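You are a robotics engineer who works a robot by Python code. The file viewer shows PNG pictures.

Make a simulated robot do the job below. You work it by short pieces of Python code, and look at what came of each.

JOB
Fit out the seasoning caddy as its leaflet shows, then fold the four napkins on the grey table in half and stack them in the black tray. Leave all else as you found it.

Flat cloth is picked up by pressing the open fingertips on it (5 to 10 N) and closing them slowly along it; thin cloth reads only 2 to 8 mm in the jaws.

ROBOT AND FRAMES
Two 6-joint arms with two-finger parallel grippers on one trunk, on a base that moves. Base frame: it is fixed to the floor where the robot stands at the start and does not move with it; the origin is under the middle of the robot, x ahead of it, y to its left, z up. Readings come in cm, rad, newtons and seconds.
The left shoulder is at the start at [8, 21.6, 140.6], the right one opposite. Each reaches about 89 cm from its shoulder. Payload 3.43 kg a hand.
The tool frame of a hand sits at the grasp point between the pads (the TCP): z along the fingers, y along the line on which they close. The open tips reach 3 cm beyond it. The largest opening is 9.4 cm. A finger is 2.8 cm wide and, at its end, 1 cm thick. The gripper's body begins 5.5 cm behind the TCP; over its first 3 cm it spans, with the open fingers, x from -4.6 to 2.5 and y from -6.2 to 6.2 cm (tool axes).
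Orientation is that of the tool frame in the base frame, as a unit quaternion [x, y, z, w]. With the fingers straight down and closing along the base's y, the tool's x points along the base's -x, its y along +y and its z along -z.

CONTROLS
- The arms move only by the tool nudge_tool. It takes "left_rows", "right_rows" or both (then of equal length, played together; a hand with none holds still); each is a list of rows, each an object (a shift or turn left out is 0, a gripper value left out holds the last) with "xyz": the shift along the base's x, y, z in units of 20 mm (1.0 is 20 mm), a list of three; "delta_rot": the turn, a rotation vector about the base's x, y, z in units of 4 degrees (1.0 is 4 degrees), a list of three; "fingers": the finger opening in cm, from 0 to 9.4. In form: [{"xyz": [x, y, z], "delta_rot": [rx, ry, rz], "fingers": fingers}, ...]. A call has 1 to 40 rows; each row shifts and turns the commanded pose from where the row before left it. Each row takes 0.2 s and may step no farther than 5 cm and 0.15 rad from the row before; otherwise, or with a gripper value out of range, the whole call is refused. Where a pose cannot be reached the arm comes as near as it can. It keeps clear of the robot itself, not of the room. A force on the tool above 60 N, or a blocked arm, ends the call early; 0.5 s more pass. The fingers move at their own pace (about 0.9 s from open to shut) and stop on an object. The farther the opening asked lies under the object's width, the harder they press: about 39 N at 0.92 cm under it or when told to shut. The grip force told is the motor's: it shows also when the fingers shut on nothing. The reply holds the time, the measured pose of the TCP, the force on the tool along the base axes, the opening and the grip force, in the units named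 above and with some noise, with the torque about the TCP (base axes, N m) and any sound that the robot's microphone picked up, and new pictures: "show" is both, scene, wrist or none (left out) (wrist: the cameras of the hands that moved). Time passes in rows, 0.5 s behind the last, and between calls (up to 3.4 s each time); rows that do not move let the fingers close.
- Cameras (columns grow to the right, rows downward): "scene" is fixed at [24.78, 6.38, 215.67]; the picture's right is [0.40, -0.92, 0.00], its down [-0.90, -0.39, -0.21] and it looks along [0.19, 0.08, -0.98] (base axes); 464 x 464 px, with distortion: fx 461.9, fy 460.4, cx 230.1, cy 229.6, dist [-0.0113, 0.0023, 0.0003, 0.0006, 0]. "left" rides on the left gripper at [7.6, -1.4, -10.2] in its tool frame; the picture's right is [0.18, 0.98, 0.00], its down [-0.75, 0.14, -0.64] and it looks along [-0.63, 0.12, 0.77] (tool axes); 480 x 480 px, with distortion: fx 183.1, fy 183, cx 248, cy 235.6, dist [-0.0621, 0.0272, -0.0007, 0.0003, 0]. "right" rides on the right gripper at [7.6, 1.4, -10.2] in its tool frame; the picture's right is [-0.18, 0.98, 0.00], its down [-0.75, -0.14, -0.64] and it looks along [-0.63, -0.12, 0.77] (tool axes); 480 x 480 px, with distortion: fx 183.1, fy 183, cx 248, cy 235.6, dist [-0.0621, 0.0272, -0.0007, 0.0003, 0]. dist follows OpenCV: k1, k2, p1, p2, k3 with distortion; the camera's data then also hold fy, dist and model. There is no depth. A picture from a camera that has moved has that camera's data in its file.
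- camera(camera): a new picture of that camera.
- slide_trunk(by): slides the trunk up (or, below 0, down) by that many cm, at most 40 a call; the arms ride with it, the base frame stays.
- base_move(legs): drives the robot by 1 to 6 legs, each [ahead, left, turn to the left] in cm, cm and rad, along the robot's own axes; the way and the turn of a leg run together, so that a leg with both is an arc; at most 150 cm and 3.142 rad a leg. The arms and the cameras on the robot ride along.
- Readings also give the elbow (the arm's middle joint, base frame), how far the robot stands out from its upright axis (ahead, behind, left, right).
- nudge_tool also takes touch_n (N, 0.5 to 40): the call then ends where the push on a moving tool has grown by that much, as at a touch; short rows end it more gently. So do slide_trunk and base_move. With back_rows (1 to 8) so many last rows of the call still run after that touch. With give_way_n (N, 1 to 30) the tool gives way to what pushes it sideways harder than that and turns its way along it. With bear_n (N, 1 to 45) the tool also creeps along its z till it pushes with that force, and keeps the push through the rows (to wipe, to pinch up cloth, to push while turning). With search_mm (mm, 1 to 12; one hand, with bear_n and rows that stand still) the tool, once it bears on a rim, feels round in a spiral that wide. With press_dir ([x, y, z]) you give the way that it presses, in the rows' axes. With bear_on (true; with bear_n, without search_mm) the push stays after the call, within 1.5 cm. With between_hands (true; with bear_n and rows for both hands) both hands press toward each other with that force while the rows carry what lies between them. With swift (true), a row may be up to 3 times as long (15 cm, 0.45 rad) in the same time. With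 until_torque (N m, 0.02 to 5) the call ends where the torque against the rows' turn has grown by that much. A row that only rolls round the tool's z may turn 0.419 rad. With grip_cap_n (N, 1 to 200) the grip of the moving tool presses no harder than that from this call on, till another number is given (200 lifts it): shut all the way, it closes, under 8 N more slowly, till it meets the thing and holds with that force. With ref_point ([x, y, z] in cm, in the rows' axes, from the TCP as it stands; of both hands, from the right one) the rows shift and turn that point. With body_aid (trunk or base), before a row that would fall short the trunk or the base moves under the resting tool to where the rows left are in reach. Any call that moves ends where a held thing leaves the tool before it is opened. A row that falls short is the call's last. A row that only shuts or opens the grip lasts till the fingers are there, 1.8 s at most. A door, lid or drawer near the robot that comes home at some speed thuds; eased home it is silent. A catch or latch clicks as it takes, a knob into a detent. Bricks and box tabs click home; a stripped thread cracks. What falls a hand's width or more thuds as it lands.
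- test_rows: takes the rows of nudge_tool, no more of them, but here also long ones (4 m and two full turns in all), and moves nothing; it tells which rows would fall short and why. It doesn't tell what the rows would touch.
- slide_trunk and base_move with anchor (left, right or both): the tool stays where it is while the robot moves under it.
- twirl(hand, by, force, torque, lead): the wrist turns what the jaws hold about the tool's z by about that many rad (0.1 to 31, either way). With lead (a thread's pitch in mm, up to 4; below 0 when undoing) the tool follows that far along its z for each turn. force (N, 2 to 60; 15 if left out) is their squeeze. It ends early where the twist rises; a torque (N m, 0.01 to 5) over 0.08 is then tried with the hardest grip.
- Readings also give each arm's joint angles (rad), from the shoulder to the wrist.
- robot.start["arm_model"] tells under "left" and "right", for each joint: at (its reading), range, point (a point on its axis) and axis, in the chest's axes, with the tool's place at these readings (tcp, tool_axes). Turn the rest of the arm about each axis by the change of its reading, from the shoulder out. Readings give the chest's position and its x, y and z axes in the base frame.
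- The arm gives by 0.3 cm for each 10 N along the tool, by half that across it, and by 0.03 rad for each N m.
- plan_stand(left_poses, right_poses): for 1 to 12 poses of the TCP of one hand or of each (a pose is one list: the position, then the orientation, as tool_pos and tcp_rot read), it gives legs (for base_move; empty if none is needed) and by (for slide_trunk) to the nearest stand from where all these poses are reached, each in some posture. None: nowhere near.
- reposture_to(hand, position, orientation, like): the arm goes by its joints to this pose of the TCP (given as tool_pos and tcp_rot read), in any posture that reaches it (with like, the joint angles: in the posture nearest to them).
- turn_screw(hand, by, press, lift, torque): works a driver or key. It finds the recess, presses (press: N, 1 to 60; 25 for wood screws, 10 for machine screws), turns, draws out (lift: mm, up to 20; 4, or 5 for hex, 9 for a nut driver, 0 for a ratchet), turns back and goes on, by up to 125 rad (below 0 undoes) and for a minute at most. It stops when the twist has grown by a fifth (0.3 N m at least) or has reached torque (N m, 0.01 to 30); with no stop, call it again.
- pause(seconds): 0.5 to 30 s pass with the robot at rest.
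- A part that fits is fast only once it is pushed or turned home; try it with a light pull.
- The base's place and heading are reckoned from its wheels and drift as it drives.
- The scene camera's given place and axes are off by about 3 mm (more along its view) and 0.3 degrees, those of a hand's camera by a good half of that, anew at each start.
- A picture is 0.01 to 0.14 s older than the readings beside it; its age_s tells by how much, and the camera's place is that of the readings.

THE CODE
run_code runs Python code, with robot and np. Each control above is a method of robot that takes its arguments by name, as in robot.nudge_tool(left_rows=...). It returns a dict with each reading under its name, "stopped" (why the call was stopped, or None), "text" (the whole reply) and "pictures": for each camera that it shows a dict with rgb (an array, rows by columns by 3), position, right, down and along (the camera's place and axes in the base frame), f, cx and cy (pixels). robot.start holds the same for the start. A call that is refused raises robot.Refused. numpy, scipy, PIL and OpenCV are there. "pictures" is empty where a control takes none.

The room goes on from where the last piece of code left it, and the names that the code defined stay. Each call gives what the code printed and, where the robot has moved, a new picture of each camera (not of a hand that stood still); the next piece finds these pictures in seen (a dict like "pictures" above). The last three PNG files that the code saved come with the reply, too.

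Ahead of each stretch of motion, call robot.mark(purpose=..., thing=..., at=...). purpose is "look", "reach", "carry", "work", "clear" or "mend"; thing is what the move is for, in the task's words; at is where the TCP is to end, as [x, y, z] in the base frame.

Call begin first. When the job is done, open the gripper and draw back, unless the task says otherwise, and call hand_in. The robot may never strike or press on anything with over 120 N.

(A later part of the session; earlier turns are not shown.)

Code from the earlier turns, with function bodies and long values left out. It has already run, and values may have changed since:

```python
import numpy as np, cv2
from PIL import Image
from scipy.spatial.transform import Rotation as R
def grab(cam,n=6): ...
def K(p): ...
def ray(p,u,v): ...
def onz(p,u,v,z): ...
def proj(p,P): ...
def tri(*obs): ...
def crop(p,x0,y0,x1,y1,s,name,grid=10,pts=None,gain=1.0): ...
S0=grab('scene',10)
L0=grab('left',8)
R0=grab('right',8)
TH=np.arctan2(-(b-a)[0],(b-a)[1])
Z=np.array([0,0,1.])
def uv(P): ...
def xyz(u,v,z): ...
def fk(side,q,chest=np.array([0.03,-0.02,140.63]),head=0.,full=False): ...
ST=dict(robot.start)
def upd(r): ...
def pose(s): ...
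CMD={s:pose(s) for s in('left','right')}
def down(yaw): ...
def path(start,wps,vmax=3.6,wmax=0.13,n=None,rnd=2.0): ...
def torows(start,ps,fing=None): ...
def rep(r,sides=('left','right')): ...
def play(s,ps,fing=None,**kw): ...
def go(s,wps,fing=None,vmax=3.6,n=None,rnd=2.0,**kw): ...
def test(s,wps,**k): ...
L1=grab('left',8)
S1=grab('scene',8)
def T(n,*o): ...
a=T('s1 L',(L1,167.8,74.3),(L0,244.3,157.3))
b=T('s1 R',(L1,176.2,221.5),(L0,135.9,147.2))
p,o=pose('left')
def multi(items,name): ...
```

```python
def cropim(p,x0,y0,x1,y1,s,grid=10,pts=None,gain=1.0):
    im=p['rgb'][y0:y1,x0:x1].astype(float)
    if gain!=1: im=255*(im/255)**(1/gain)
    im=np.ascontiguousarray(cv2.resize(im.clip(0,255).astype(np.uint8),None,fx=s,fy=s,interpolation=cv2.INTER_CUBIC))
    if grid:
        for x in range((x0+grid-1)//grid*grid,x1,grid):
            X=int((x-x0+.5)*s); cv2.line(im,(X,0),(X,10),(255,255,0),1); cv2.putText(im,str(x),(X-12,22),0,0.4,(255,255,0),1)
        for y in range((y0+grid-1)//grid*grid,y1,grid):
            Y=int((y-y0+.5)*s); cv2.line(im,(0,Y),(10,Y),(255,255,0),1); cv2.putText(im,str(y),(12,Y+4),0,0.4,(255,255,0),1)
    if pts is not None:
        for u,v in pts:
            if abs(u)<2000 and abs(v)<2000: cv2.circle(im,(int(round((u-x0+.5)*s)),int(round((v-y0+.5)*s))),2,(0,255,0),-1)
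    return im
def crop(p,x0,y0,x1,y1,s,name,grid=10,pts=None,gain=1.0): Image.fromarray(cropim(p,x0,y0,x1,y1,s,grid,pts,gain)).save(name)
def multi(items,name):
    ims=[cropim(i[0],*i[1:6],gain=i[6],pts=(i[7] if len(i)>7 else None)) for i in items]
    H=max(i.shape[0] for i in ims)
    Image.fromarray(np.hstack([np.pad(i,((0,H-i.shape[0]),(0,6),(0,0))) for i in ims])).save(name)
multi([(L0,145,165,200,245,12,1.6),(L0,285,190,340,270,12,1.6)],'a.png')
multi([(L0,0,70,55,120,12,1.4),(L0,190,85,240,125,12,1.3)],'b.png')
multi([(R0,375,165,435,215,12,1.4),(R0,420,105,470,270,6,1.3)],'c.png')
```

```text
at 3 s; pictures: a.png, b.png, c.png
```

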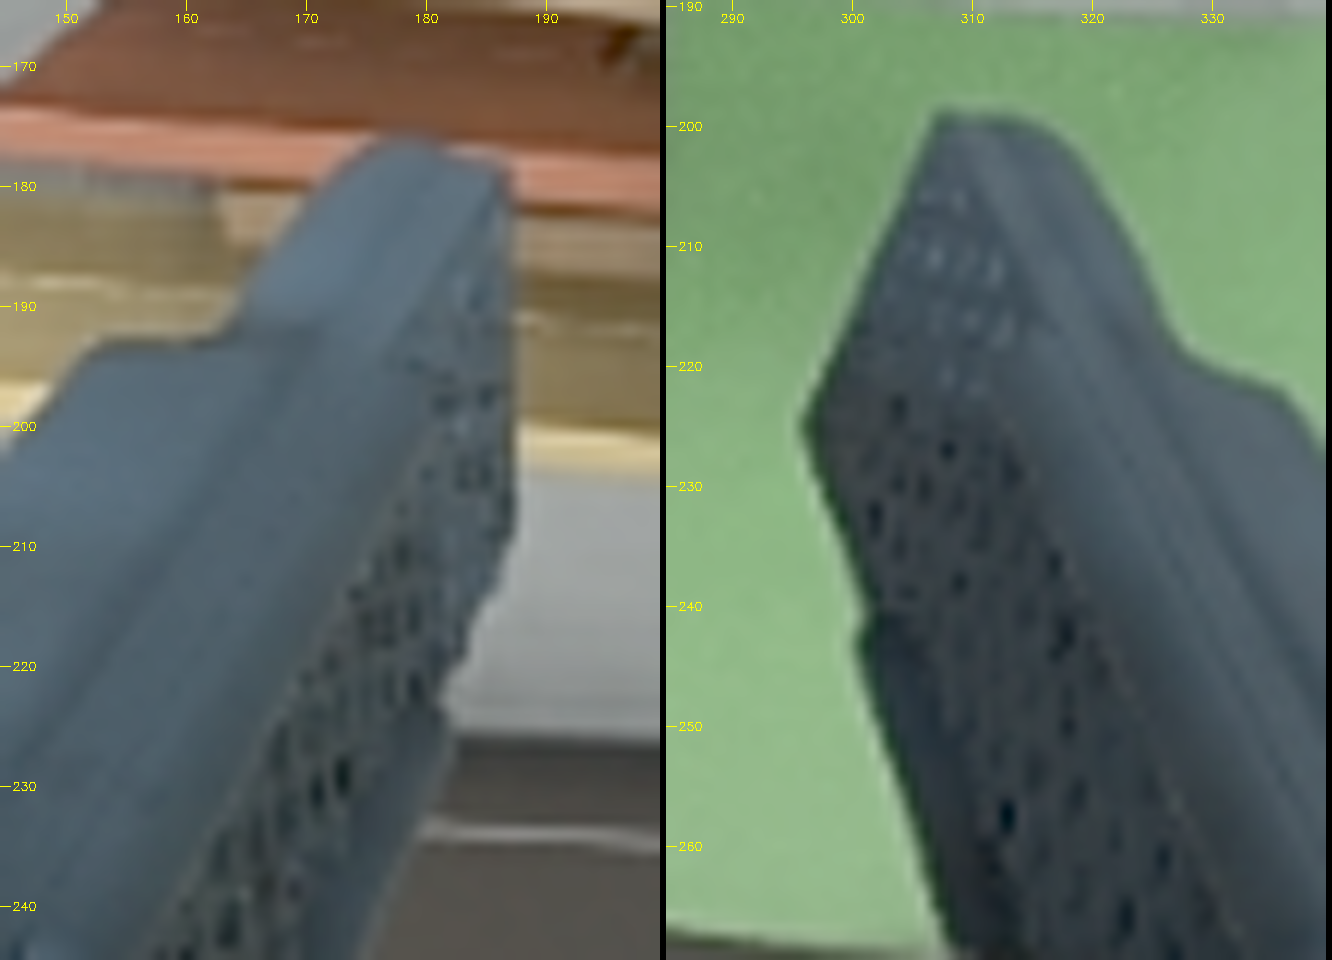

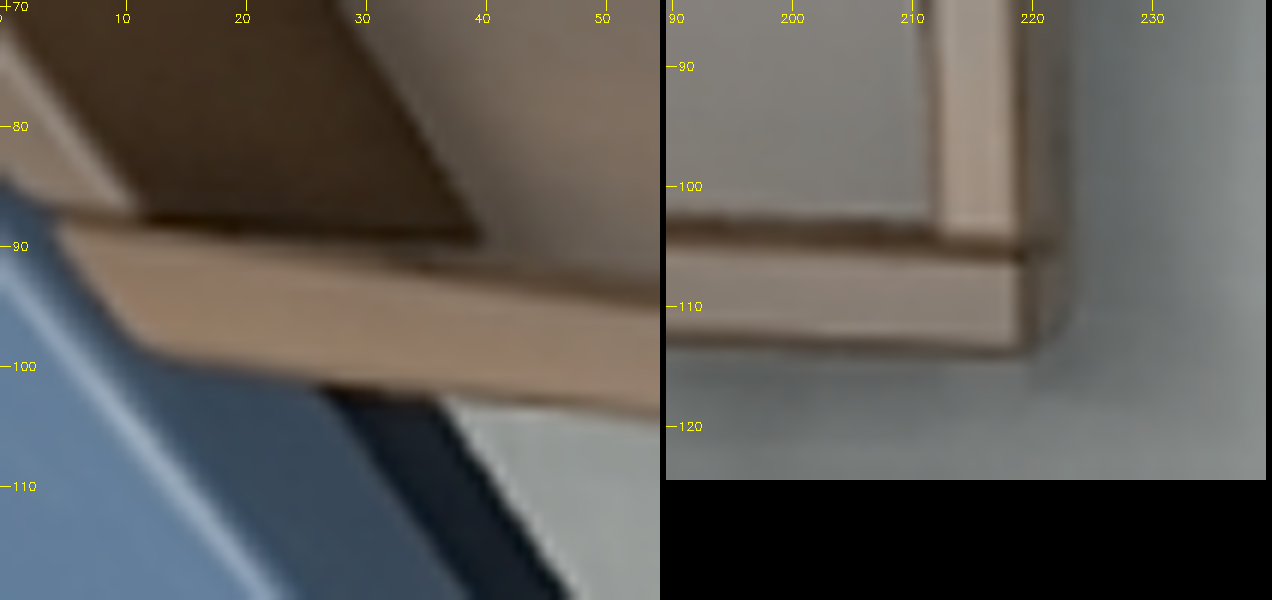

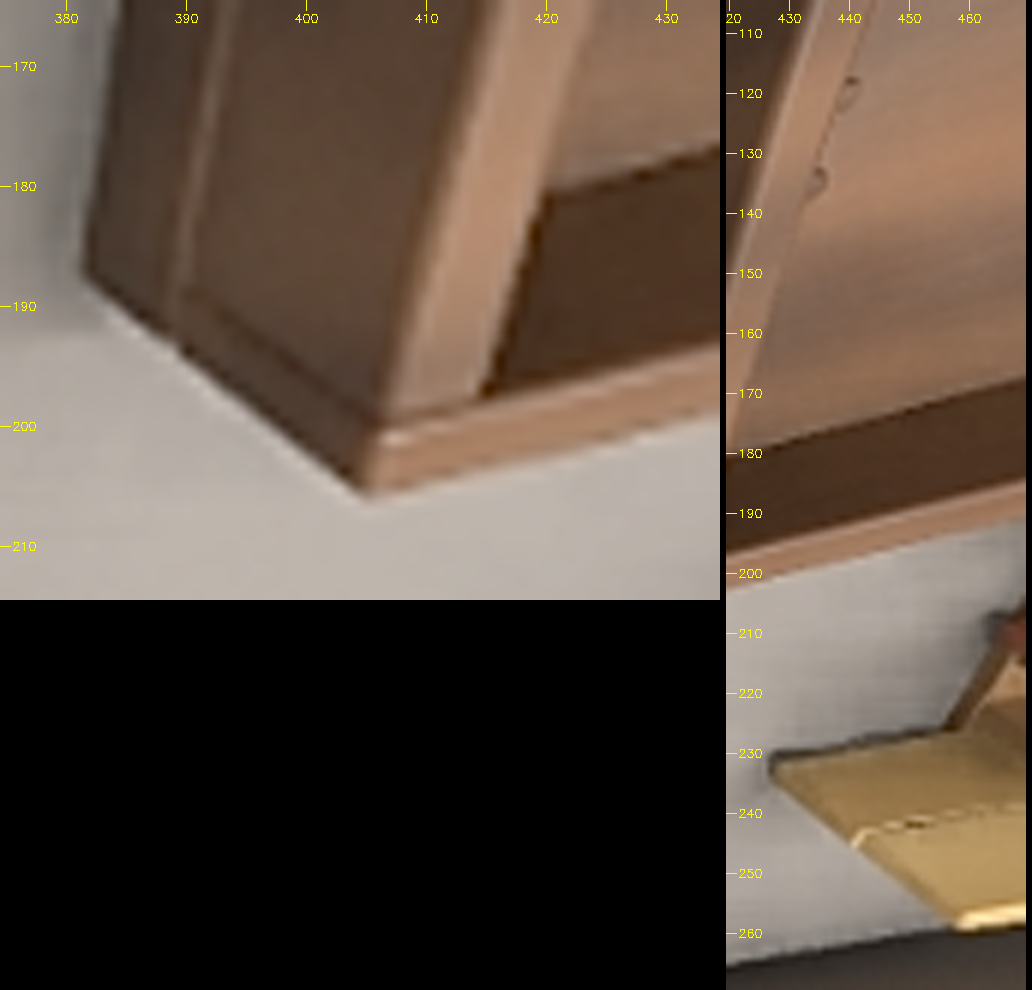

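```python
from scipy.optimize import least_squares
for p,n,s in [(L0,'left',robot.start),(R0,'right',robot.start),(L1,'left',ST),(S0,'scene',None),(S1,'scene',None)]:
    p['name']=n
    if s is not None: p['tool']=(np.array(s[n+'_tool_pos'],float),R.from_quat(s[n+'_tcp_rot']));p['w']=s[n+'_grip_width']
_grab=grab
def grab(cam,n=6):
    p=_grab(cam,n);p['name']=cam
    if cam!='scene':
        r=upd(robot.camera(camera=cam));p['tool']=pose(cam);p['w']=ST[cam+'_grip_width']
    return p
COR={k:np.zeros(6) for k in('left','right','scene')}
def fix(p,c=None):
    c=COR[p['name']] if c is None else c
    M=np.array([p['right'],p['down'],p['along']]).T
    M2=M@R.from_rotvec(np.radians(c[3:])).as_matrix()
    q=dict(p);q['position']=p['position']+M@c[:3];q['right'],q['down'],q['along']=M2.T;return q
def fproj(p,P):
    c=(np.array(P,float)-p['position'])@np.linalg.inv(np.array([p['right'],p['down'],p['along']]))
    x,y=c[0]/c[2],c[1]/c[2];k1,k2,p1,p2,_=p['dist'];r2=x*x+y*y;f=1+k1*r2+k2*r2*r2
    return np.array([p['f']*(x*f+2*p1*x*y+p2*(r2+2*x*x))+p['cx'],p['fy']*(y*f+p1*(r2+2*y*y)+2*p2*x*y)+p['cy']])
PAR=dict(hw=(1.38,.1),g=(.12,.1),tz=(3.0,.08),zt=(79.3,1),
 cu=(38.2,2),cv=(-26.8,2),ca=(-2,3),a=(10.6,1),b=(6.8,1),t=(.8,.2),ctop=(84.9,1),cfl=(80.6,1),ro=(.58,.2),rz=(84.7,1),rin=(.15,.1),
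 lu=(57.6,1),lv=(-20.4,1),la=(-5,2),ll=(10.45,.5),lz=(85.9,1),lb=(80.6,1),sl=(3.55,.3),sw=(.42,.1),
 s1u=(50.4,1),s1v=(-19.6,1),s2u=(54,1),s2v=(-20,1),sll=(6.7,.5),sz=(86,1))
def loc(u,v,a,du,dv,z):
    a=np.radians(a);return xyz(u+du*np.cos(a)-dv*np.sin(a),v+du*np.sin(a)+dv*np.cos(a),z)
cad=lambda P,du,dv,z:loc(P['cu'],P['cv'],P['ca'],du,dv,z)
lng=lambda P,dv,z:loc(P['lu'],P['lv'],P['la'],0,dv,z)
OBS=[]
def ob(f,*o,sig=.5):
    for p,u,v in o: OBS.append((f,p,u,v,sig))
def tip(p,sx,sy,u,v): OBS.append((lambda P,p=p:p['tool'][0]+p['tool'][1].apply([sx*P['hw'],sy*(p['w']/2+P['g']),P['tz']]),p,u,v,.6))
tip(L0,1,-1,186.9,178);tip(L0,-1,-1,187.3,209.3);tip(L0,1,1,306.9,198.7);tip(L0,-1,1,295.5,225)
tip(L1,1,-1,231.3,185.3);tip(L1,1,1,266.7,191.7);tip(L1,-1,1,258.7,219.5)
tip(R0,1,-1,187.9,203.5);tip(R0,-1,-1,199.2,229.3);tip(R0,1,1,306.5,182.8);tip(R0,-1,1,305.7,213.3)
ob(lambda P:lng(P,P['ll'],P['lz']),(L1,275.5,30.3),(L0,263.3,207.2),(S1,294.6,220.7))
ob(lambda P:lng(P,-P['ll'],P['lz']),(L1,231.8,250.8),(L0,124.8,196.3),(R0,457.8,258.7),(S1,364.5,243.1))
ob(lambda P:lng(P,-P['ll'],P['lb']),(R0,426.7,232),sig=.8)
ob(lambda P:loc(P['lu'],P['lv'],P['la'],-.25,-P['ll'],P['lb']),(L0,141.7,180),sig=.8)
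ob(lambda P:lng(P,P['sl']+P['sw'],P['lz']),(L1,255.2,135.4),(L0,222,204.7))
ob(lambda P:lng(P,P['sl']-P['sw'],P['lz']),(L1,252.4,144.7),(L0,216.4,204.2))
ob(lambda P:lng(P,-P['sl']+P['sw'],P['lz']),(L1,241.3,205.5));ob(lambda P:lng(P,-P['sl']-P['sw'],P['lz']),(L1,239.3,211.6))
ob(lambda P:loc(P['s1u'],P['s1v'],P['la'],0,P['sll'],P['sz']),(L1,167.8,74.3),(L0,244.3,157.3))
ob(lambda P:loc(P['s1u'],P['s1v'],P['la'],0,-P['sll'],P['sz']),(L1,176.2,221.5),(L0,135.9,147.2),(S1,345.5,262.4))
ob(lambda P:loc(P['s2u'],P['s2v'],P['la'],0,P['sll'],P['sz']),(L1,216.3,85.5),(L0,241.5,183.3))
ob(lambda P:loc(P['s2u'],P['s2v'],P['la'],0,-P['sll'],P['sz']),(L0,143,175),(S1,348.6,250.8))
ob(lambda P:cad(P,P['b'],P['a'],P['ctop']),(L1,116.3,121),(L0,211.8,104.5),(S1,306.8,269.8))
ob(lambda P:cad(P,P['b']+P['t'],P['a']+P['t'],P['ctop']),(L1,124.3,112.3),(L0,219.5,114.2))
ob(lambda P:cad(P,P['b'],-P['a'],P['ctop']),(L0,11.7,87.5),(R0,414.8,197.7),(S1,379.8,290))
ob(lambda P:cad(P,P['b']+P['t'],-P['a']-P['t'],P['ctop']),(L0,11.2,99.3),(R0,404.8,206.2),(S1,383.6,288),sig=.7)
ob(lambda P:cad(P,P['b'],-P['a'],P['cfl']),(L0,39.8,89.7))
ob(lambda P:cad(P,P['b']+P['t'],-P['a']-P['t'],P['zt']),(R0,381.2,187.5))
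ob(lambda P:cad(P,P['b']+P['t'],P['a']+P['t'],P['zt']),(L1,147.8,107.5),sig=1)
ob(lambda P:cad(P,-P['b'],-P['a'],P['ctop']),(L1,68.8,261.8),(S1,369.9,338.1))
ob(lambda P:cad(P,-P['b'],-P['a'],P['cfl']),(L1,81,249.3))
ob(lambda P:cad(P,-P['b'],P['a'],P['ctop']),(S1,295.6,317.4))
ob(lambda P:cad(P,P['ro'],P['a']-P['rin'],P['rz']),(L1,43.3,111),(L0,204.3,21.3),sig=.7)
ob(lambda P:cad(P,-P['ro'],P['a']-P['rin'],P['rz']),(L1,26.5,108),(L0,203,-1),sig=.7)
ob(lambda P:cad(P,-P['ro'],-P['a']+P['rin'],P['rz']),(L1,110,263),(R0,440,119.5),sig=.7)
ob(lambda P:cad(P,P['ro'],-P['a']+P['rin'],P['rz']),(R0,434.7,134.5),sig=.7)
def flat(n,*o,dz=.15,sig=.6):
    X=uv(onz(o[0][0],o[0][1],o[0][2],79.3));PAR[n+'u']=(X[0],5);PAR[n+'v']=(X[1],5)
    ob(lambda P:xyz(P[n+'u'],P[n+'v'],P['zt']+dz),*o,sig=sig)
for n,a,b in [('gNL',(197.8,206),(420,189)),('cFL',(198,212.5),(425,178)),('rFR',(186.3,211),(445,176)),('bNR',(186.7,204.2),(440,186.7)),('gNR',(278,223.3),(284.5,187.3))]:
    flat(n,(S0,*a),(L0,*b))
def solve(show=True):
    ks=list(PAR);cs=list(COR)
    x0=np.r_[[PAR[k][0] for k in ks],np.zeros(18)]
    sg=np.r_[[PAR[k][1] for k in ks],[.15]*3+[.17]*3,[.15]*3+[.17]*3,[.3,.3,.6]+[.3]*3]
    def res(x):
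        P=dict(zip(ks,x));C={c:x[len(ks)+6*i:len(ks)+6*i+6] for i,c in enumerate(cs)};F={}
        out=[]
        for f,p,u,v,s in OBS:
            if id(p) not in F:F[id(p)]=fix(p,C[p['name']])
            out+=list((fproj(F[id(p)],f(P))-[u,v])/s)
        return np.r_[out,(x-x0)/sg]
    r=least_squares(res,x0,loss='soft_l1',f_scale=2)
    P=dict(zip(ks,r.x))
    for i,c in enumerate(cs): COR[c]=r.x[len(ks)+6*i:len(ks)+6*i+6]
    sd=np.sqrt(np.diag(np.linalg.inv(r.jac.T@r.jac)))
    e=res(r.x)[:2*len(OBS)].reshape(-1,2)
    if show:
        print('rms',np.sqrt((e**2).mean()).round(2),{c:COR[c].round(2).tolist() for c in cs})
        print(', '.join('%s %.2f(%.2f)'%(k,P[k],s) for k,s in zip(ks,sd)))
        print([(o[1]['name'],o[2],o[3],(ee*o[4]).round(1).tolist()) for o,ee in zip(OBS,e) if np.abs(ee).max()>2.2])
    return P
P=solve()
```

```text
rms 0.61 {'left': [0.09, 0.09, 0.09, -0.06, 0.07, 0.21], 'right': [-0.01, -0.26, -0.17, 0.04, 0.08, -0.08], 'scene': [0.08, 0.1, 0.12, -0.25, 0.25, 0.19]}
hw 1.38(0.02), g 0.09(0.02), tz 3.00(0.07), zt 80.11(0.12), cu 38.28(0.03), cv -26.70(0.03), ca -2.67(0.11), a 10.53(0.03), b 6.89(0.03), t 0.87(0.03), ctop 84.97(0.09), cfl 82.07(0.10), ro 0.59(0.02), rz 84.61(0.09), rin 0.28(0.03), lu 57.72(0.03), lv -20.31(0.03), la -5.38(0.16), ll 10.44(0.04), lz 85.96(0.09), lb 80.27(0.16), sl 3.63(0.03), sw 0.41(0.02), s1u 50.54(0.03), s1v -19.59(0.03), s2u 54.10(0.03), s2v -19.92(0.04), sll 6.80(0.03), sz 86.04(0.10), gNLu 57.92(0.13), gNLv 18.92(0.17), cFLu 55.88(0.12), cFLv 18.47(0.16), rFRu 55.57(0.13), rFRv 21.78(0.18), bNRu 57.53(0.13), bNRv 22.30(0.18), gNRu 58.02(0.12), gNRv -5.86(0.10)
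[]
at 3 s; pictures: none, as the robot has not moved
```

```python
ZT=80.05
TD=np.degrees(TH)
g=xyz(P['lu'],P['lv'],86.3);o=down(90+TD+P['la']+0.1)
robot.mark(purpose='reach',thing='long divider',at=g.tolist())
r=go('left',[(g+4.5*Z,o),(g,o)],fing=2.0,vmax=1.8,rnd=.8)
r=upd(robot.nudge_tool(left_rows=[{'fingers':0.0}]));rep(r,('left',))
L2=grab('left',6)
f=fix(L2)
pts=[fproj(f,lng(P,d,P['lz'])) for d in (P['ll'],-P['ll'],P['sl']+P['sw'],P['sl']-P['sw'])]
print(pts)
crop(L2,130,0,340,280,4,'a.png',20,gain=1.2,pts=pts)
```

```text
t 4.7 stopped: None
left uv [ 57.72 -20.18  88.96] err [0.   0.13 2.66] rot err [-0.15 -0.33 -0.14] F [0.6, -0.3, 0.1] T [-0.12, -0.03, -0.02] w 2.01 0.2 q [-0.538, 1.007, 0.0, 0.194, 0.0, -1.196, -0.949]
  > left hand out of reach, approached as far as the arm can: row 5 (row 5: the arm is stretched; short by 1.4 cm and 0.0 rad)
t 5.5 stopped: None
left uv [ 57.73 -20.24  88.98] err [0.01 0.07 2.68] rot err [-0.07 -0.25 -0.14] F [1.2, -2.2, 0.0] T [0.13, 0.24, -0.11] w 0.37 38.6 q [-0.538, 1.009, 0.0, 0.188, 0.0, -1.192, -0.949]
[array([284.66063235,  19.26876126]), array([230.83376735, 279.81882296]), array([256.53459872, 155.10532181]), array([254.16002266, 166.53635686])]
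at 6 s; pictures: scene, left, a.png
```

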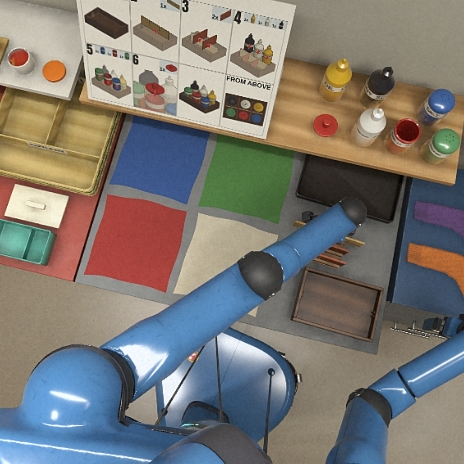

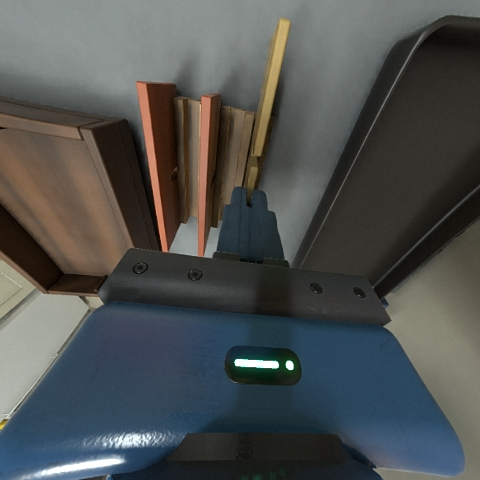

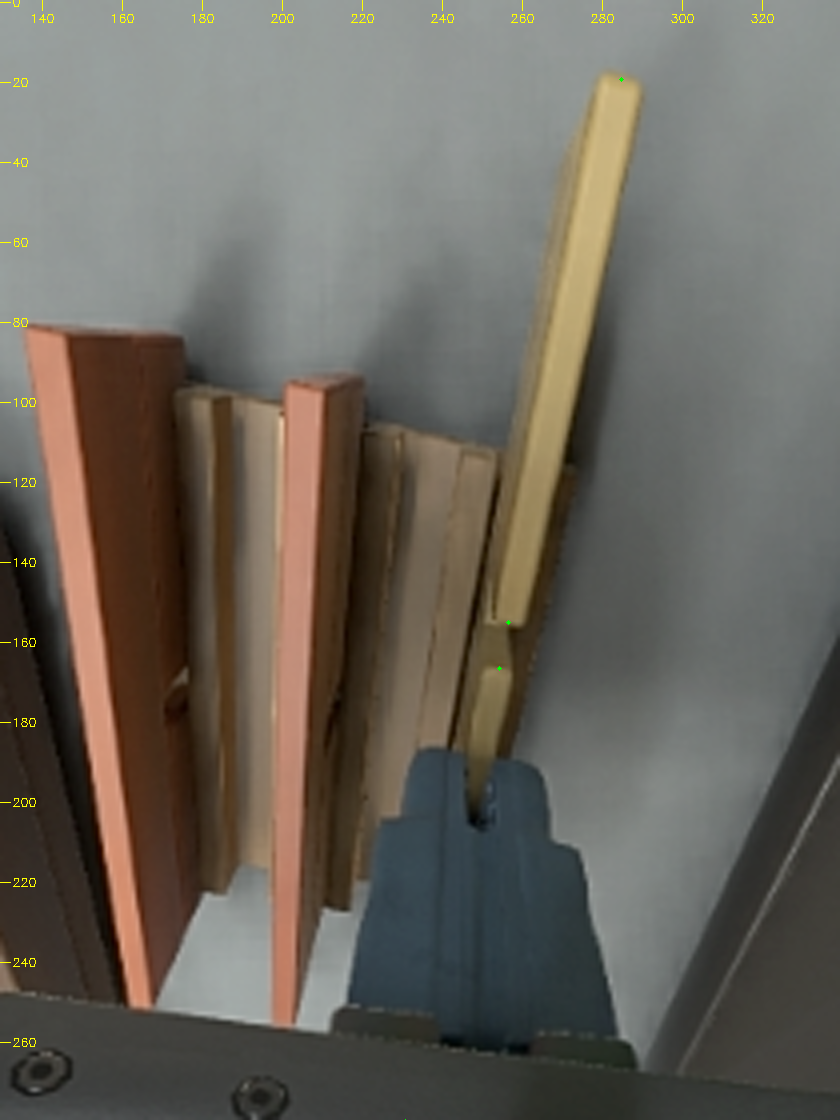

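```python
def play(s,ps,fing=None,force=False,**kw):
    rows=torows(CMD[s],ps,fing)
    t=robot.test_rows(**{s+'_rows':rows})['text']
    if 'every row is in reach' not in t and not force:
        print('NOT PLAYED:',t);raise RuntimeError('reach')
    r=upd(robot.nudge_tool(**{s+'_rows':rows},**kw))
    CMD[s]=ps[-1];rep(r,(s,))
    if r['stopped']: CMD[s]=pose(s)
    return r
def trunk(by,**k):
    r=upd(robot.slide_trunk(by=by,**k))
    for s in CMD: CMD[s]=pose(s)
    rep(r);print(r['chest position']);return r
robot.mark(purpose='mend',thing='long divider',at=g.tolist())
r=upd(robot.nudge_tool(left_rows=[{'fingers':2.0}]));rep(r,('left',))
if r['left_tool_pos'][2]>88.5:
    r=trunk(-2.8)
```

```text
t 6.3 stopped: None
left uv [ 57.66 -20.3   88.94] err [-0.06  0.01  2.64] rot err [-0.07 -0.25 -0.14] F [0.2, -1.2, 0.3] T [-0.06, 0.14, 0.08] w 1.97 0.1 q [-0.539, 1.007, 0.0, 0.19, 0.0, -1.194, -0.948]
t 7.3 stopped: None
left uv [ 57.69 -20.22  86.21] err [0. 0. 0.] rot err [0. 0. 0.] F [0.2, -0.4, 0.1] T [-0.08, -0.03, 0.12] w 1.97 0.1 q [-0.538, 1.004, 0.0, 0.201, 0.0, -1.199, -0.949]
right uv [ 36.78 -54.45  89.91] err [0. 0. 0.] rot err [0. 0. 0.] F [-0.9, -1.0, 0.4] T [0.21, -0.08, 0.06] w 9.38 0.0 q [0.593, 0.3, 0.0, 1.576, 0.0, -1.878, -0.593]
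[-0.01, 0.0, 137.88]
at 7 s; pictures: scene, right, left
```

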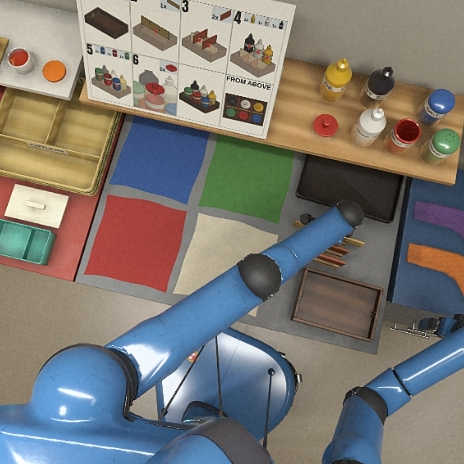

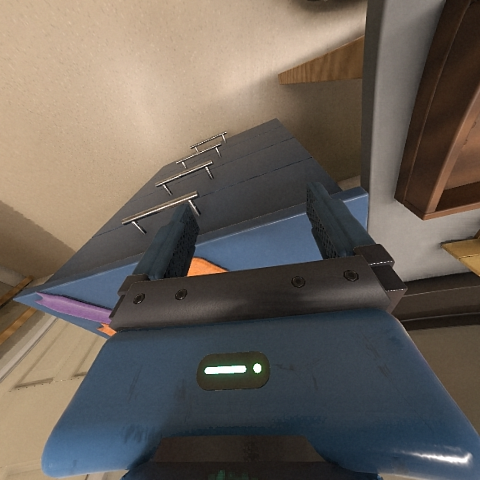

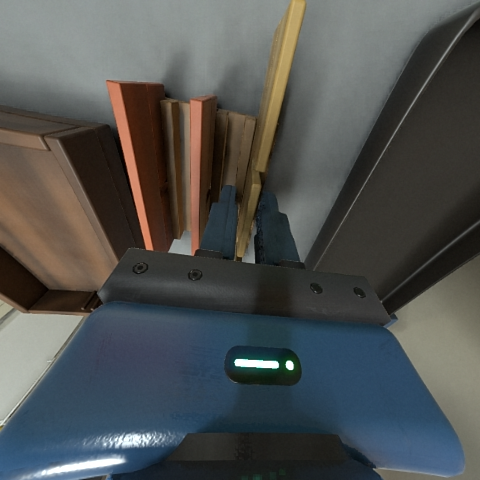

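```python
robot.mark(purpose='reach',thing='long divider',at=g.tolist())
r=upd(robot.nudge_tool(left_rows=[{'fingers':0.0}]));rep(r,('left',))
L3=grab('left',8);R3=grab('right',6)
f=fix(L3)
pts=[fproj(f,lng(P,d,P['lz'])) for d in (P['ll'],P['sl']+P['sw'],P['sl']-P['sw'])]+[fproj(f,loc(P['lu'],P['lv'],P['la'],-.25,P['ll'],z)) for z in (80.3,80.5,83.2)]
print(pts)
multi([(L3,250,0,320,80,10,1.2,pts),(L3,215,130,285,230,9,1.3,pts)],'a.png')
multi([(L2,250,0,320,80,10,1.2),(L2,215,130,285,230,9,1.3)],'b.png')
```

```text
t 8.1 stopped: None
left uv [ 57.69 -20.22  86.18] err [ 0.    0.   -0.03] rot err [0. 0. 0.] F [-0.7, -1.7, -0.4] T [0.16, -0.16, 0.07] w 0.82 39.5 q [-0.538, 1.005, 0.0, 0.195, 0.0, -1.197, -0.949]
[array([298.65258047,  -3.85457811]), array([259.23233806, 170.13982872]), array([256.27265612, 183.18547109]), array([273.33309701,  33.24289975]), array([273.72315045,  32.45060909]), array([280.40795855,  18.70556927])]
at 8 s; pictures: scene, left, a.png, b.png
```

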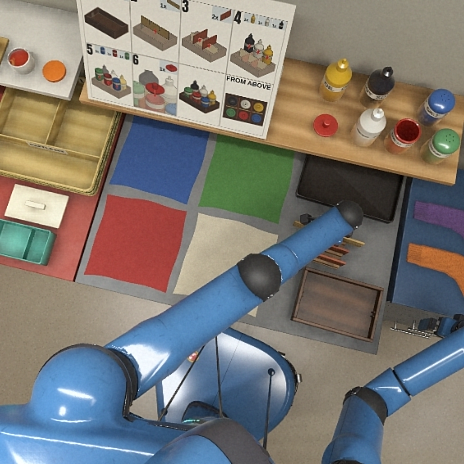

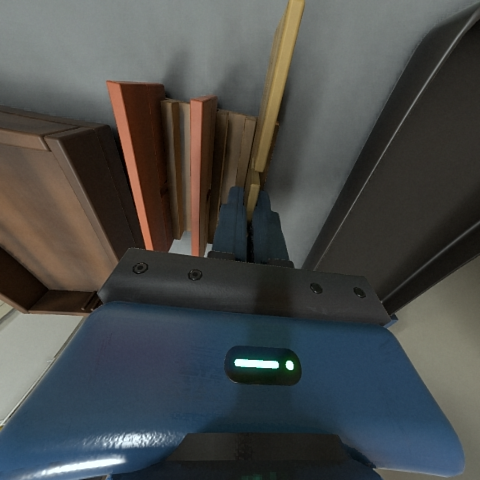

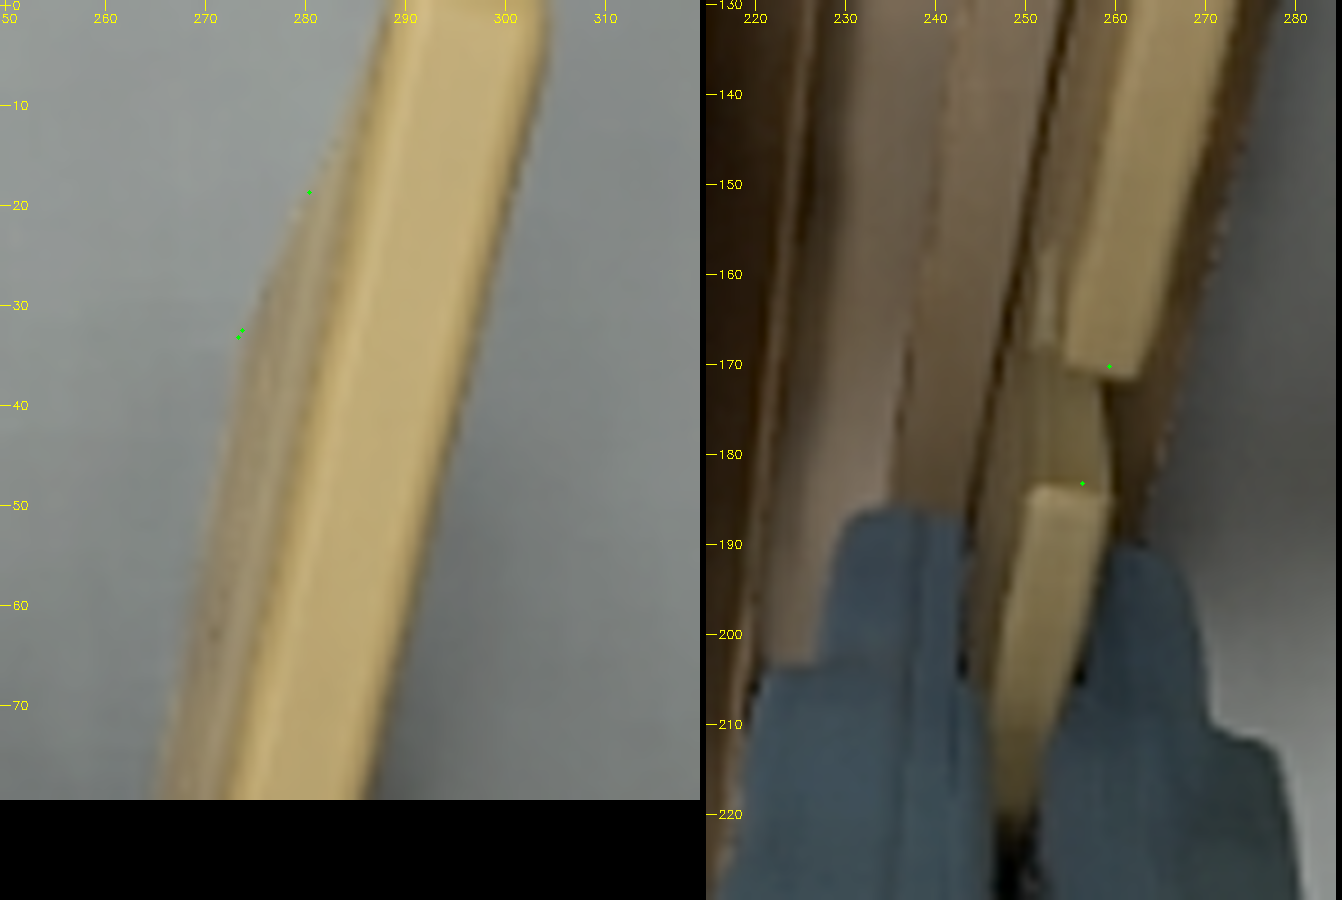

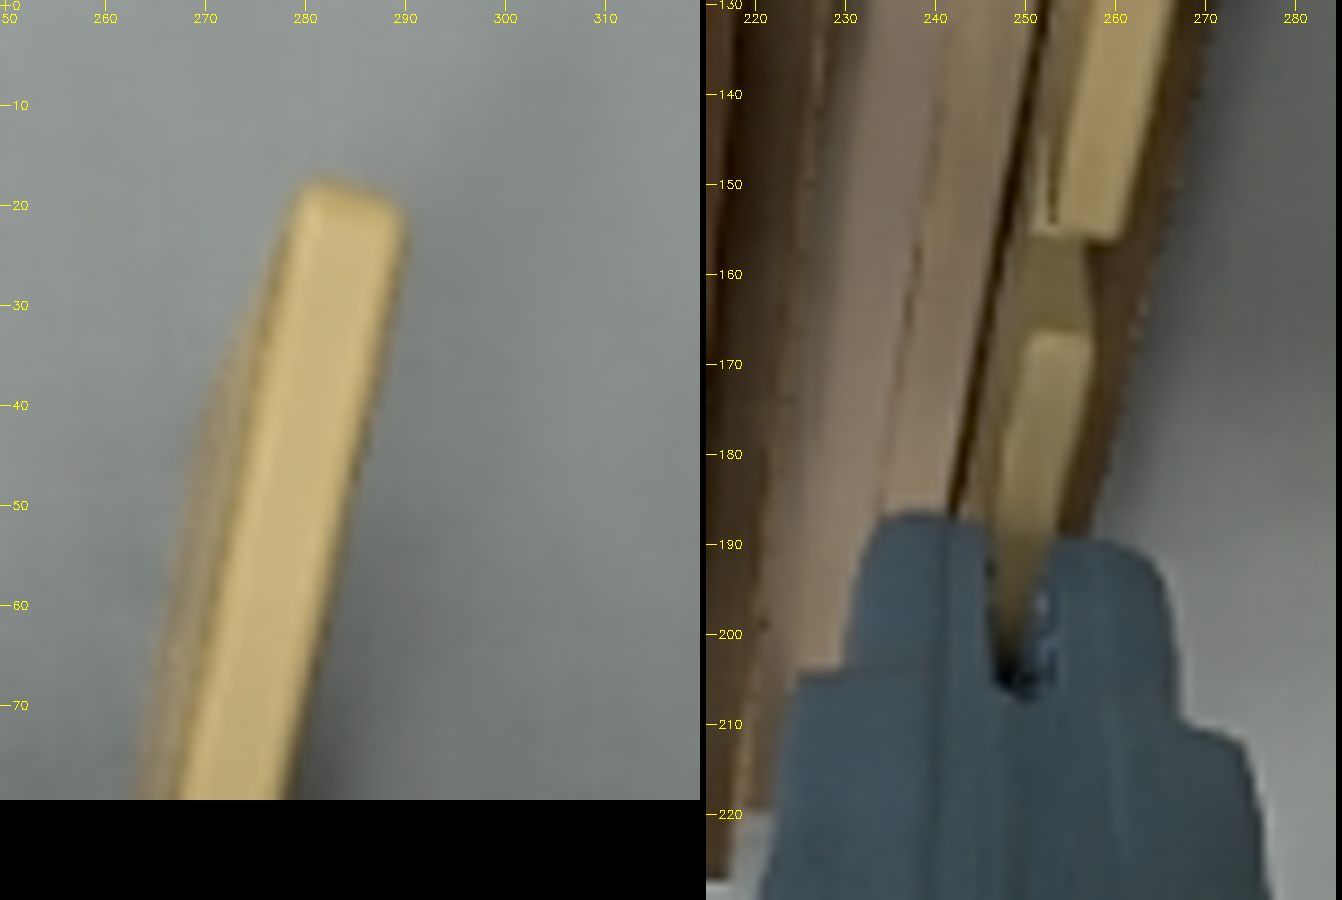

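```python
p,o=pose('left')
LONG_IN=o.inv().apply(lng(P,0,P['lz'])-p);print('divider top centre in tool',LONG_IN.round(2))
LONG_IN[1]=0
oc=down(90+TD+P['ca'])
hov=cad(P,0,0,91.6)-oc.apply(LONG_IN)
robot.mark(purpose='carry',thing='long divider',at=(hov-4*Z).tolist())
r=go('left',[(p+4*Z,o),(p+8.2*Z,o),(hov+2.2*Z,oc),(hov,oc)],vmax=3.0,rnd=1.0)
L4=grab('left',8);R4=grab('right',8);S4=grab('scene',6)
def cadpts(P):
    o=[]
    for sa in(1,-1):
        for sb in(1,-1):
            o+=[cad(P,sb*P['b'],sa*P['a'],P['ctop']),cad(P,sb*P['ro'],sa*(P['a']-P['rin']),P['rz'])]
    return o
def heldpts(s,c,hl,h):
    p,o=pose(s);return [p+o.apply(c+np.array([sx*hl,sy*.3,dz])) for sx in(1,-1) for sy in(1,-1) for dz in(0,h)]
W=cadpts(P)+heldpts('left',LONG_IN,P['ll'],5.6)
crop(L4,130,0,380,280,4,'a.png',20,gain=1.2,pts=[fproj(fix(L4),x) for x in W])
crop(R4,380,40,480,260,6,'b.png',10,gain=1.3,pts=[fproj(fix(R4),x) for x in W])
```

```text
divider top centre in tool [-0.09  0.04  0.22]
t 11.2 stopped: None
left uv [ 38.27 -26.56  91.77] err [-0.01  0.05 -0.05] rot err [-0.25  0.06 -0.15] F [0.8, 0.2, -0.5] T [-0.25, 0.13, 0.05] w 0.82 38.8 q [-0.871, 0.534, 0.0, 1.271, 0.003, -1.803, -0.571]
at 11 s; pictures: scene, left, a.png, b.png
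```

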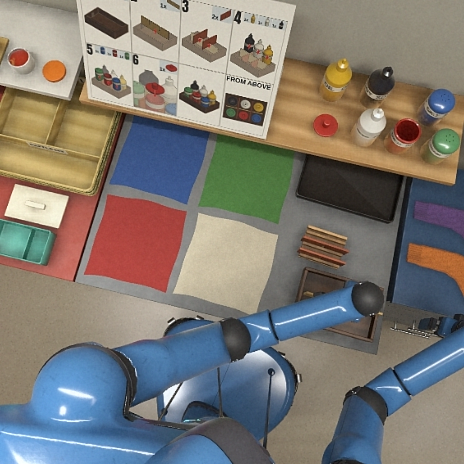

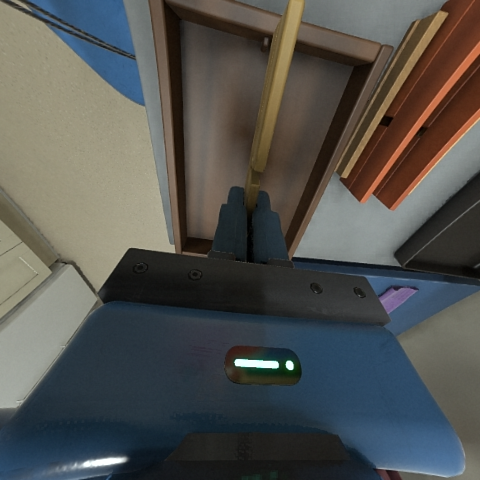

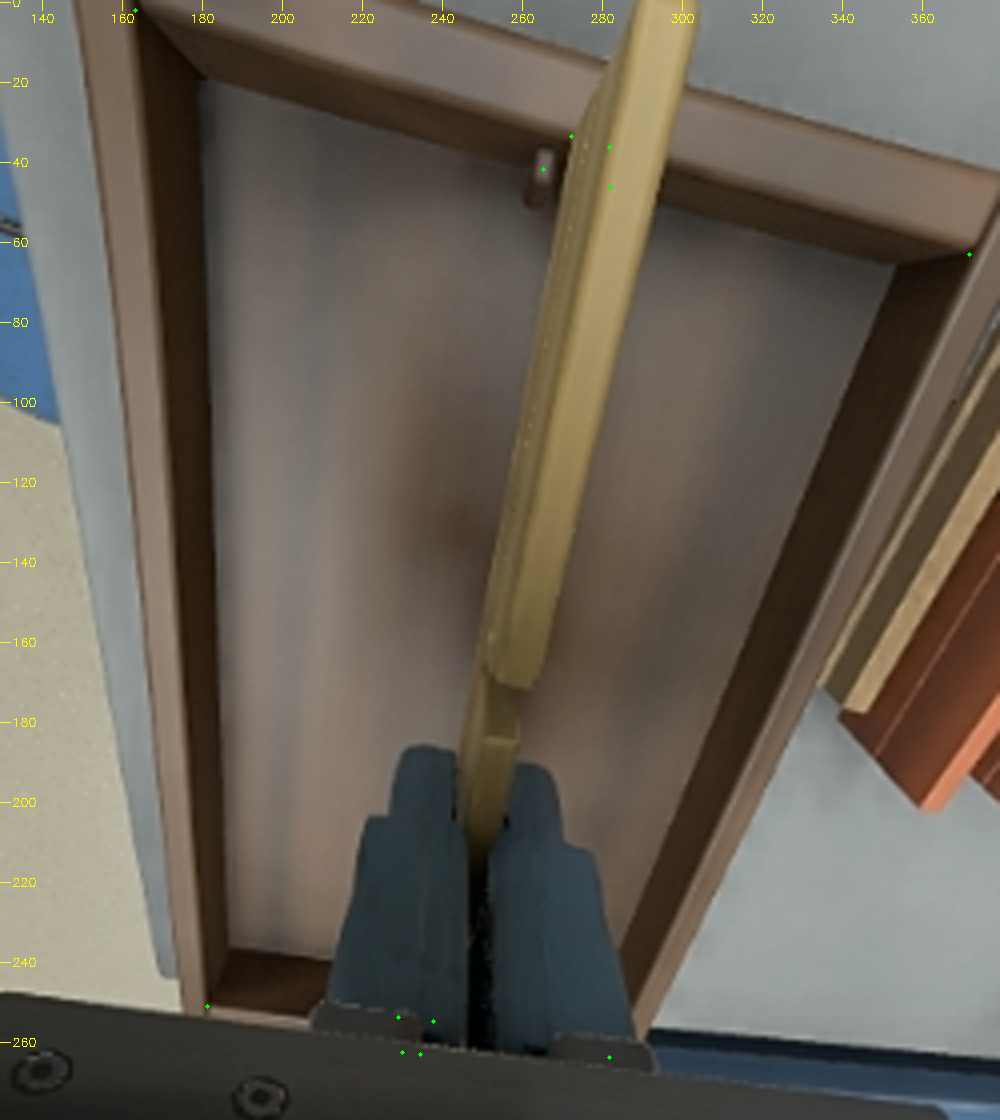

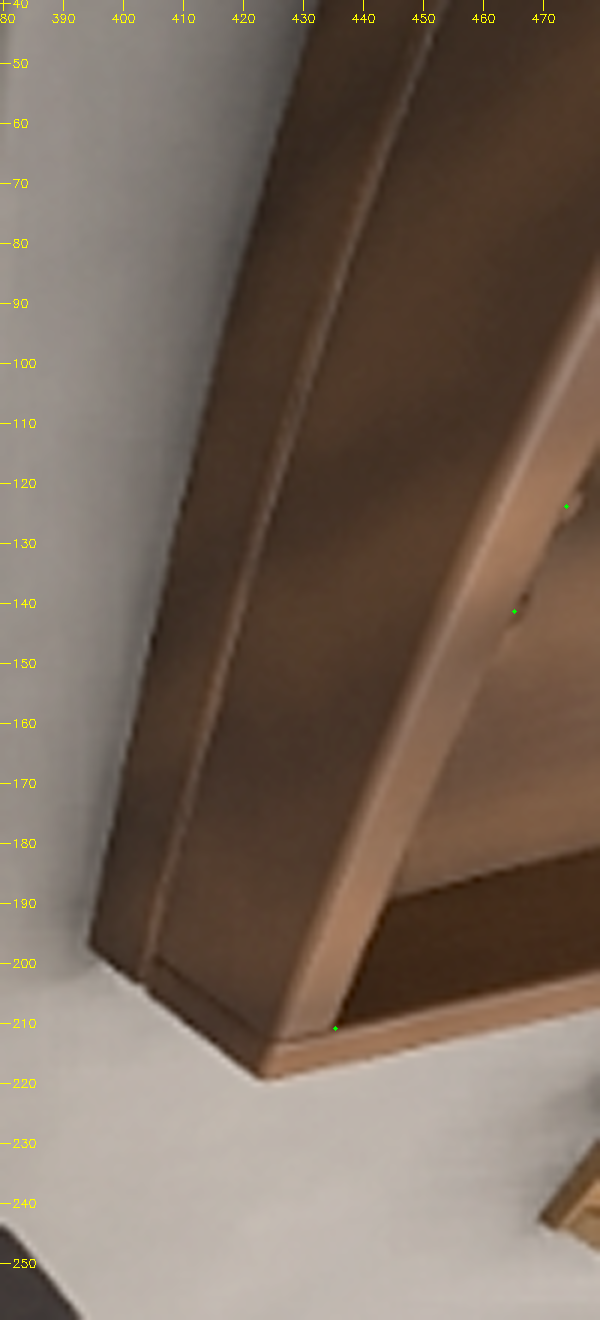

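```python
multi([(L4,150,0,200,40,10,1.6),(L4,245,10,305,65,10,1.6)],'a.png')
multi([(L4,335,35,395,80,9,1.6),(L4,165,225,215,265,9,1.6),(L4,270,225,300,265,9,1.6)],'b.png')
crop(S4,285,210,395,350,8,'c.png',gain=1.3)
```

```text
at 11 s; pictures: a.png, b.png, c.png
```

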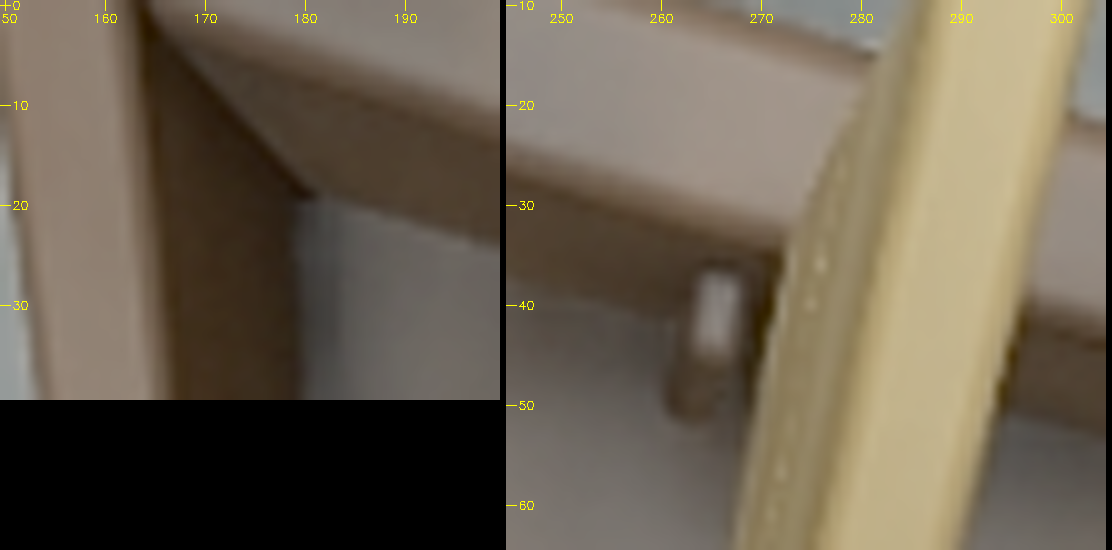

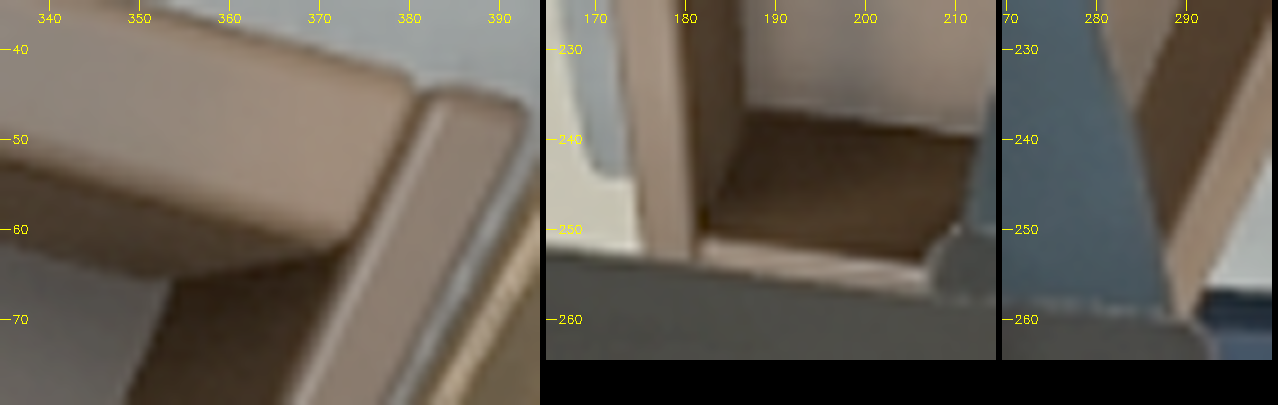

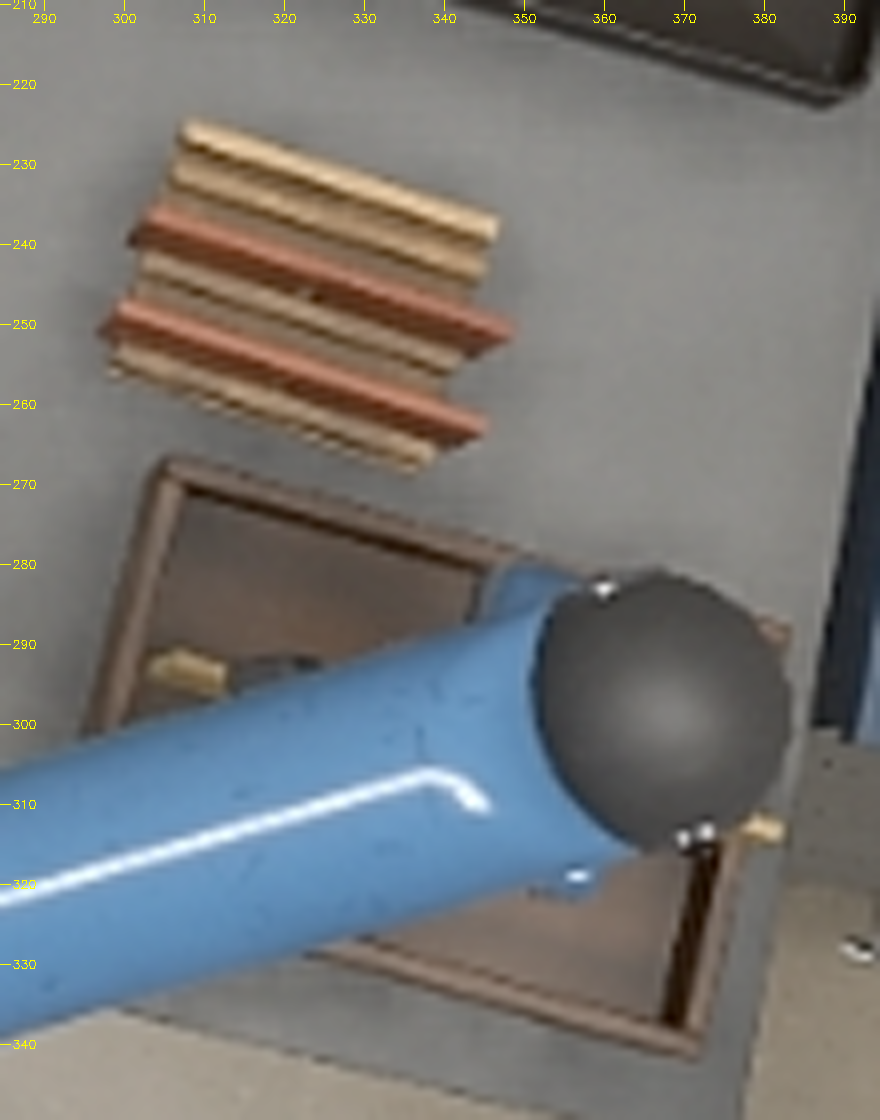

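```python
ob(lambda P:cad(P,-P['b'],P['a'],P['cfl']),(L4,179.3,18.6),sig=.7)
ob(lambda P:cad(P,P['b'],P['a'],P['cfl']),(L4,353.7,65.8))
ob(lambda P:cad(P,P['b'],P['a'],P['ctop']),(L4,372.8,61.6),sig=.7)
ob(lambda P:cad(P,P['b']+P['t'],P['a']+P['t'],P['ctop']),(L4,394.2,46),sig=1)
ob(lambda P:cad(P,-P['b'],-P['a'],P['cfl']),(L4,186.7,236.5))
ob(lambda P:cad(P,-P['b'],-P['a'],P['ctop']),(L4,181.3,250.6))
ob(lambda P:cad(P,-P['ro'],P['a']-P['rin'],P['rz']),(L4,265.5,40.5),sig=.7)
ob(lambda P:cad(P,P['b'],-P['a'],P['ctop']),(R4,435.6,211))
ob(lambda P:cad(P,P['b']+P['t'],-P['a']-P['t'],P['zt']),(R4,393.5,197))
ob(lambda P:cad(P,-P['ro'],-P['a']+P['rin'],P['rz']),(R4,474.3,123.5),sig=.7)
ob(lambda P:lng(P,P['ll'],P['lz']),(L2,285.2,18.3),sig=.7)
ob(lambda P:lng(P,P['sl']+P['sw'],P['lz']),(L2,256.8,156));ob(lambda P:lng(P,P['sl']-P['sw'],P['lz']),(L2,254.2,166.5))
ob(lambda P:loc(P['s1u'],P['s1v'],P['la'],0,P['sll'],P['sz']),(S4,300,247.7));ob(lambda P:loc(P['s2u'],P['s2v'],P['la'],0,P['sll'],P['sz']),(S4,303.4,235.9))
P=solve()
def tocad(X,P=None):
    P=P or globals()['P'];d=uv(X)-[P['cu'],P['cv'],0];a=np.radians(P['ca'])
    return np.array([d[0]*np.cos(a)+d[1]*np.sin(a),-d[0]*np.sin(a)+d[1]*np.cos(a),d[2]]).round(2)
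f=fix(L4);p,o=L4['tool'];ztop=p[2]-.22
print('slot',tocad(onz(f,258.7,171,ztop)),tocad(onz(f,255.2,184,ztop)),'top row10',tocad(onz(f,285.3,10,ztop-.1)),tocad(onz(f,302.8,12,ztop-.1)))
print('bottom near corner',tocad(onz(f,273,32,ztop-5.6)),tocad(onz(f,268,60,ztop-5.6)),tocad(onz(f,250,158,ztop-5.6)))
print('scene ends',tocad(onz(fix(S4),382.3,313,ztop)),tocad(onz(fix(S4),305,291.8,ztop)))
print('rib',[tocad(onz(f,*q,P['rz'])) for q in [(263.2,40),(268.2,41),(265,46)]], 'rib foot',tocad(onz(f,262.5,52,P['cfl'])))
print('tcp',tocad(p), 'model centre',tocad(p+o.apply(LONG_IN)))
```

```text
rms 0.63 {'left': [0.09, 0.09, 0.14, -0.07, 0.02, 0.26], 'right': [-0.03, -0.25, -0.17, 0.06, 0.14, -0.09], 'scene': [0.06, 0.09, 0.18, -0.24, 0.25, 0.24]}
hw 1.38(0.02), g 0.08(0.02), tz 2.99(0.07), zt 80.05(0.10), cu 38.30(0.02), cv -26.67(0.02), ca -2.74(0.07), a 10.51(0.02), b 6.88(0.02), t 0.86(0.02), ctop 84.97(0.08), cfl 82.07(0.09), ro 0.59(0.02), rz 84.60(0.08), rin 0.28(0.02), lu 57.72(0.02), lv -20.32(0.03), la -5.47(0.12), ll 10.42(0.03), lz 85.99(0.09), lb 80.29(0.16), sl 3.61(0.02), sw 0.39(0.02), s1u 50.55(0.03), s1v -19.59(0.03), s2u 54.11(0.03), s2v -19.93(0.03), sll 6.77(0.03), sz 86.07(0.10), gNLu 58.00(0.11), gNLv 18.92(0.14), cFLu 55.96(0.10), cFLv 18.47(0.14), rFRu 55.65(0.10), rFRv 21.79(0.15), bNRu 57.62(0.11), bNRv 22.31(0.15), gNRu 58.07(0.11), gNRv -5.87(0.10)
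[]
slot [-2.000e-02  4.010e+00  9.155e+01] [-6.000e-02  3.180e+00  9.155e+01] top row10 [-0.35 10.1  91.45] [ 0.3  10.17 91.45]
bottom near corner [-0.3  10.45 85.95] [-0.29  9.25 85.95] [-0.27  2.96 85.95]
scene ends [ 5.000e-02 -1.042e+01  9.155e+01] [-0.11 10.63 91.55]
rib [array([-0.76, 10.24, 84.6 ]), array([-0.42, 10.26, 84.6 ]), array([-0.58,  9.99, 84.6 ])] rib foot [-0.58  9.97 82.07]
tcp [-4.000e-02  1.100e-01  9.177e+01] model centre [-3.000e-02  2.000e-02  9.155e+01]
at 11 s; pictures: none, as the robot has not moved
```

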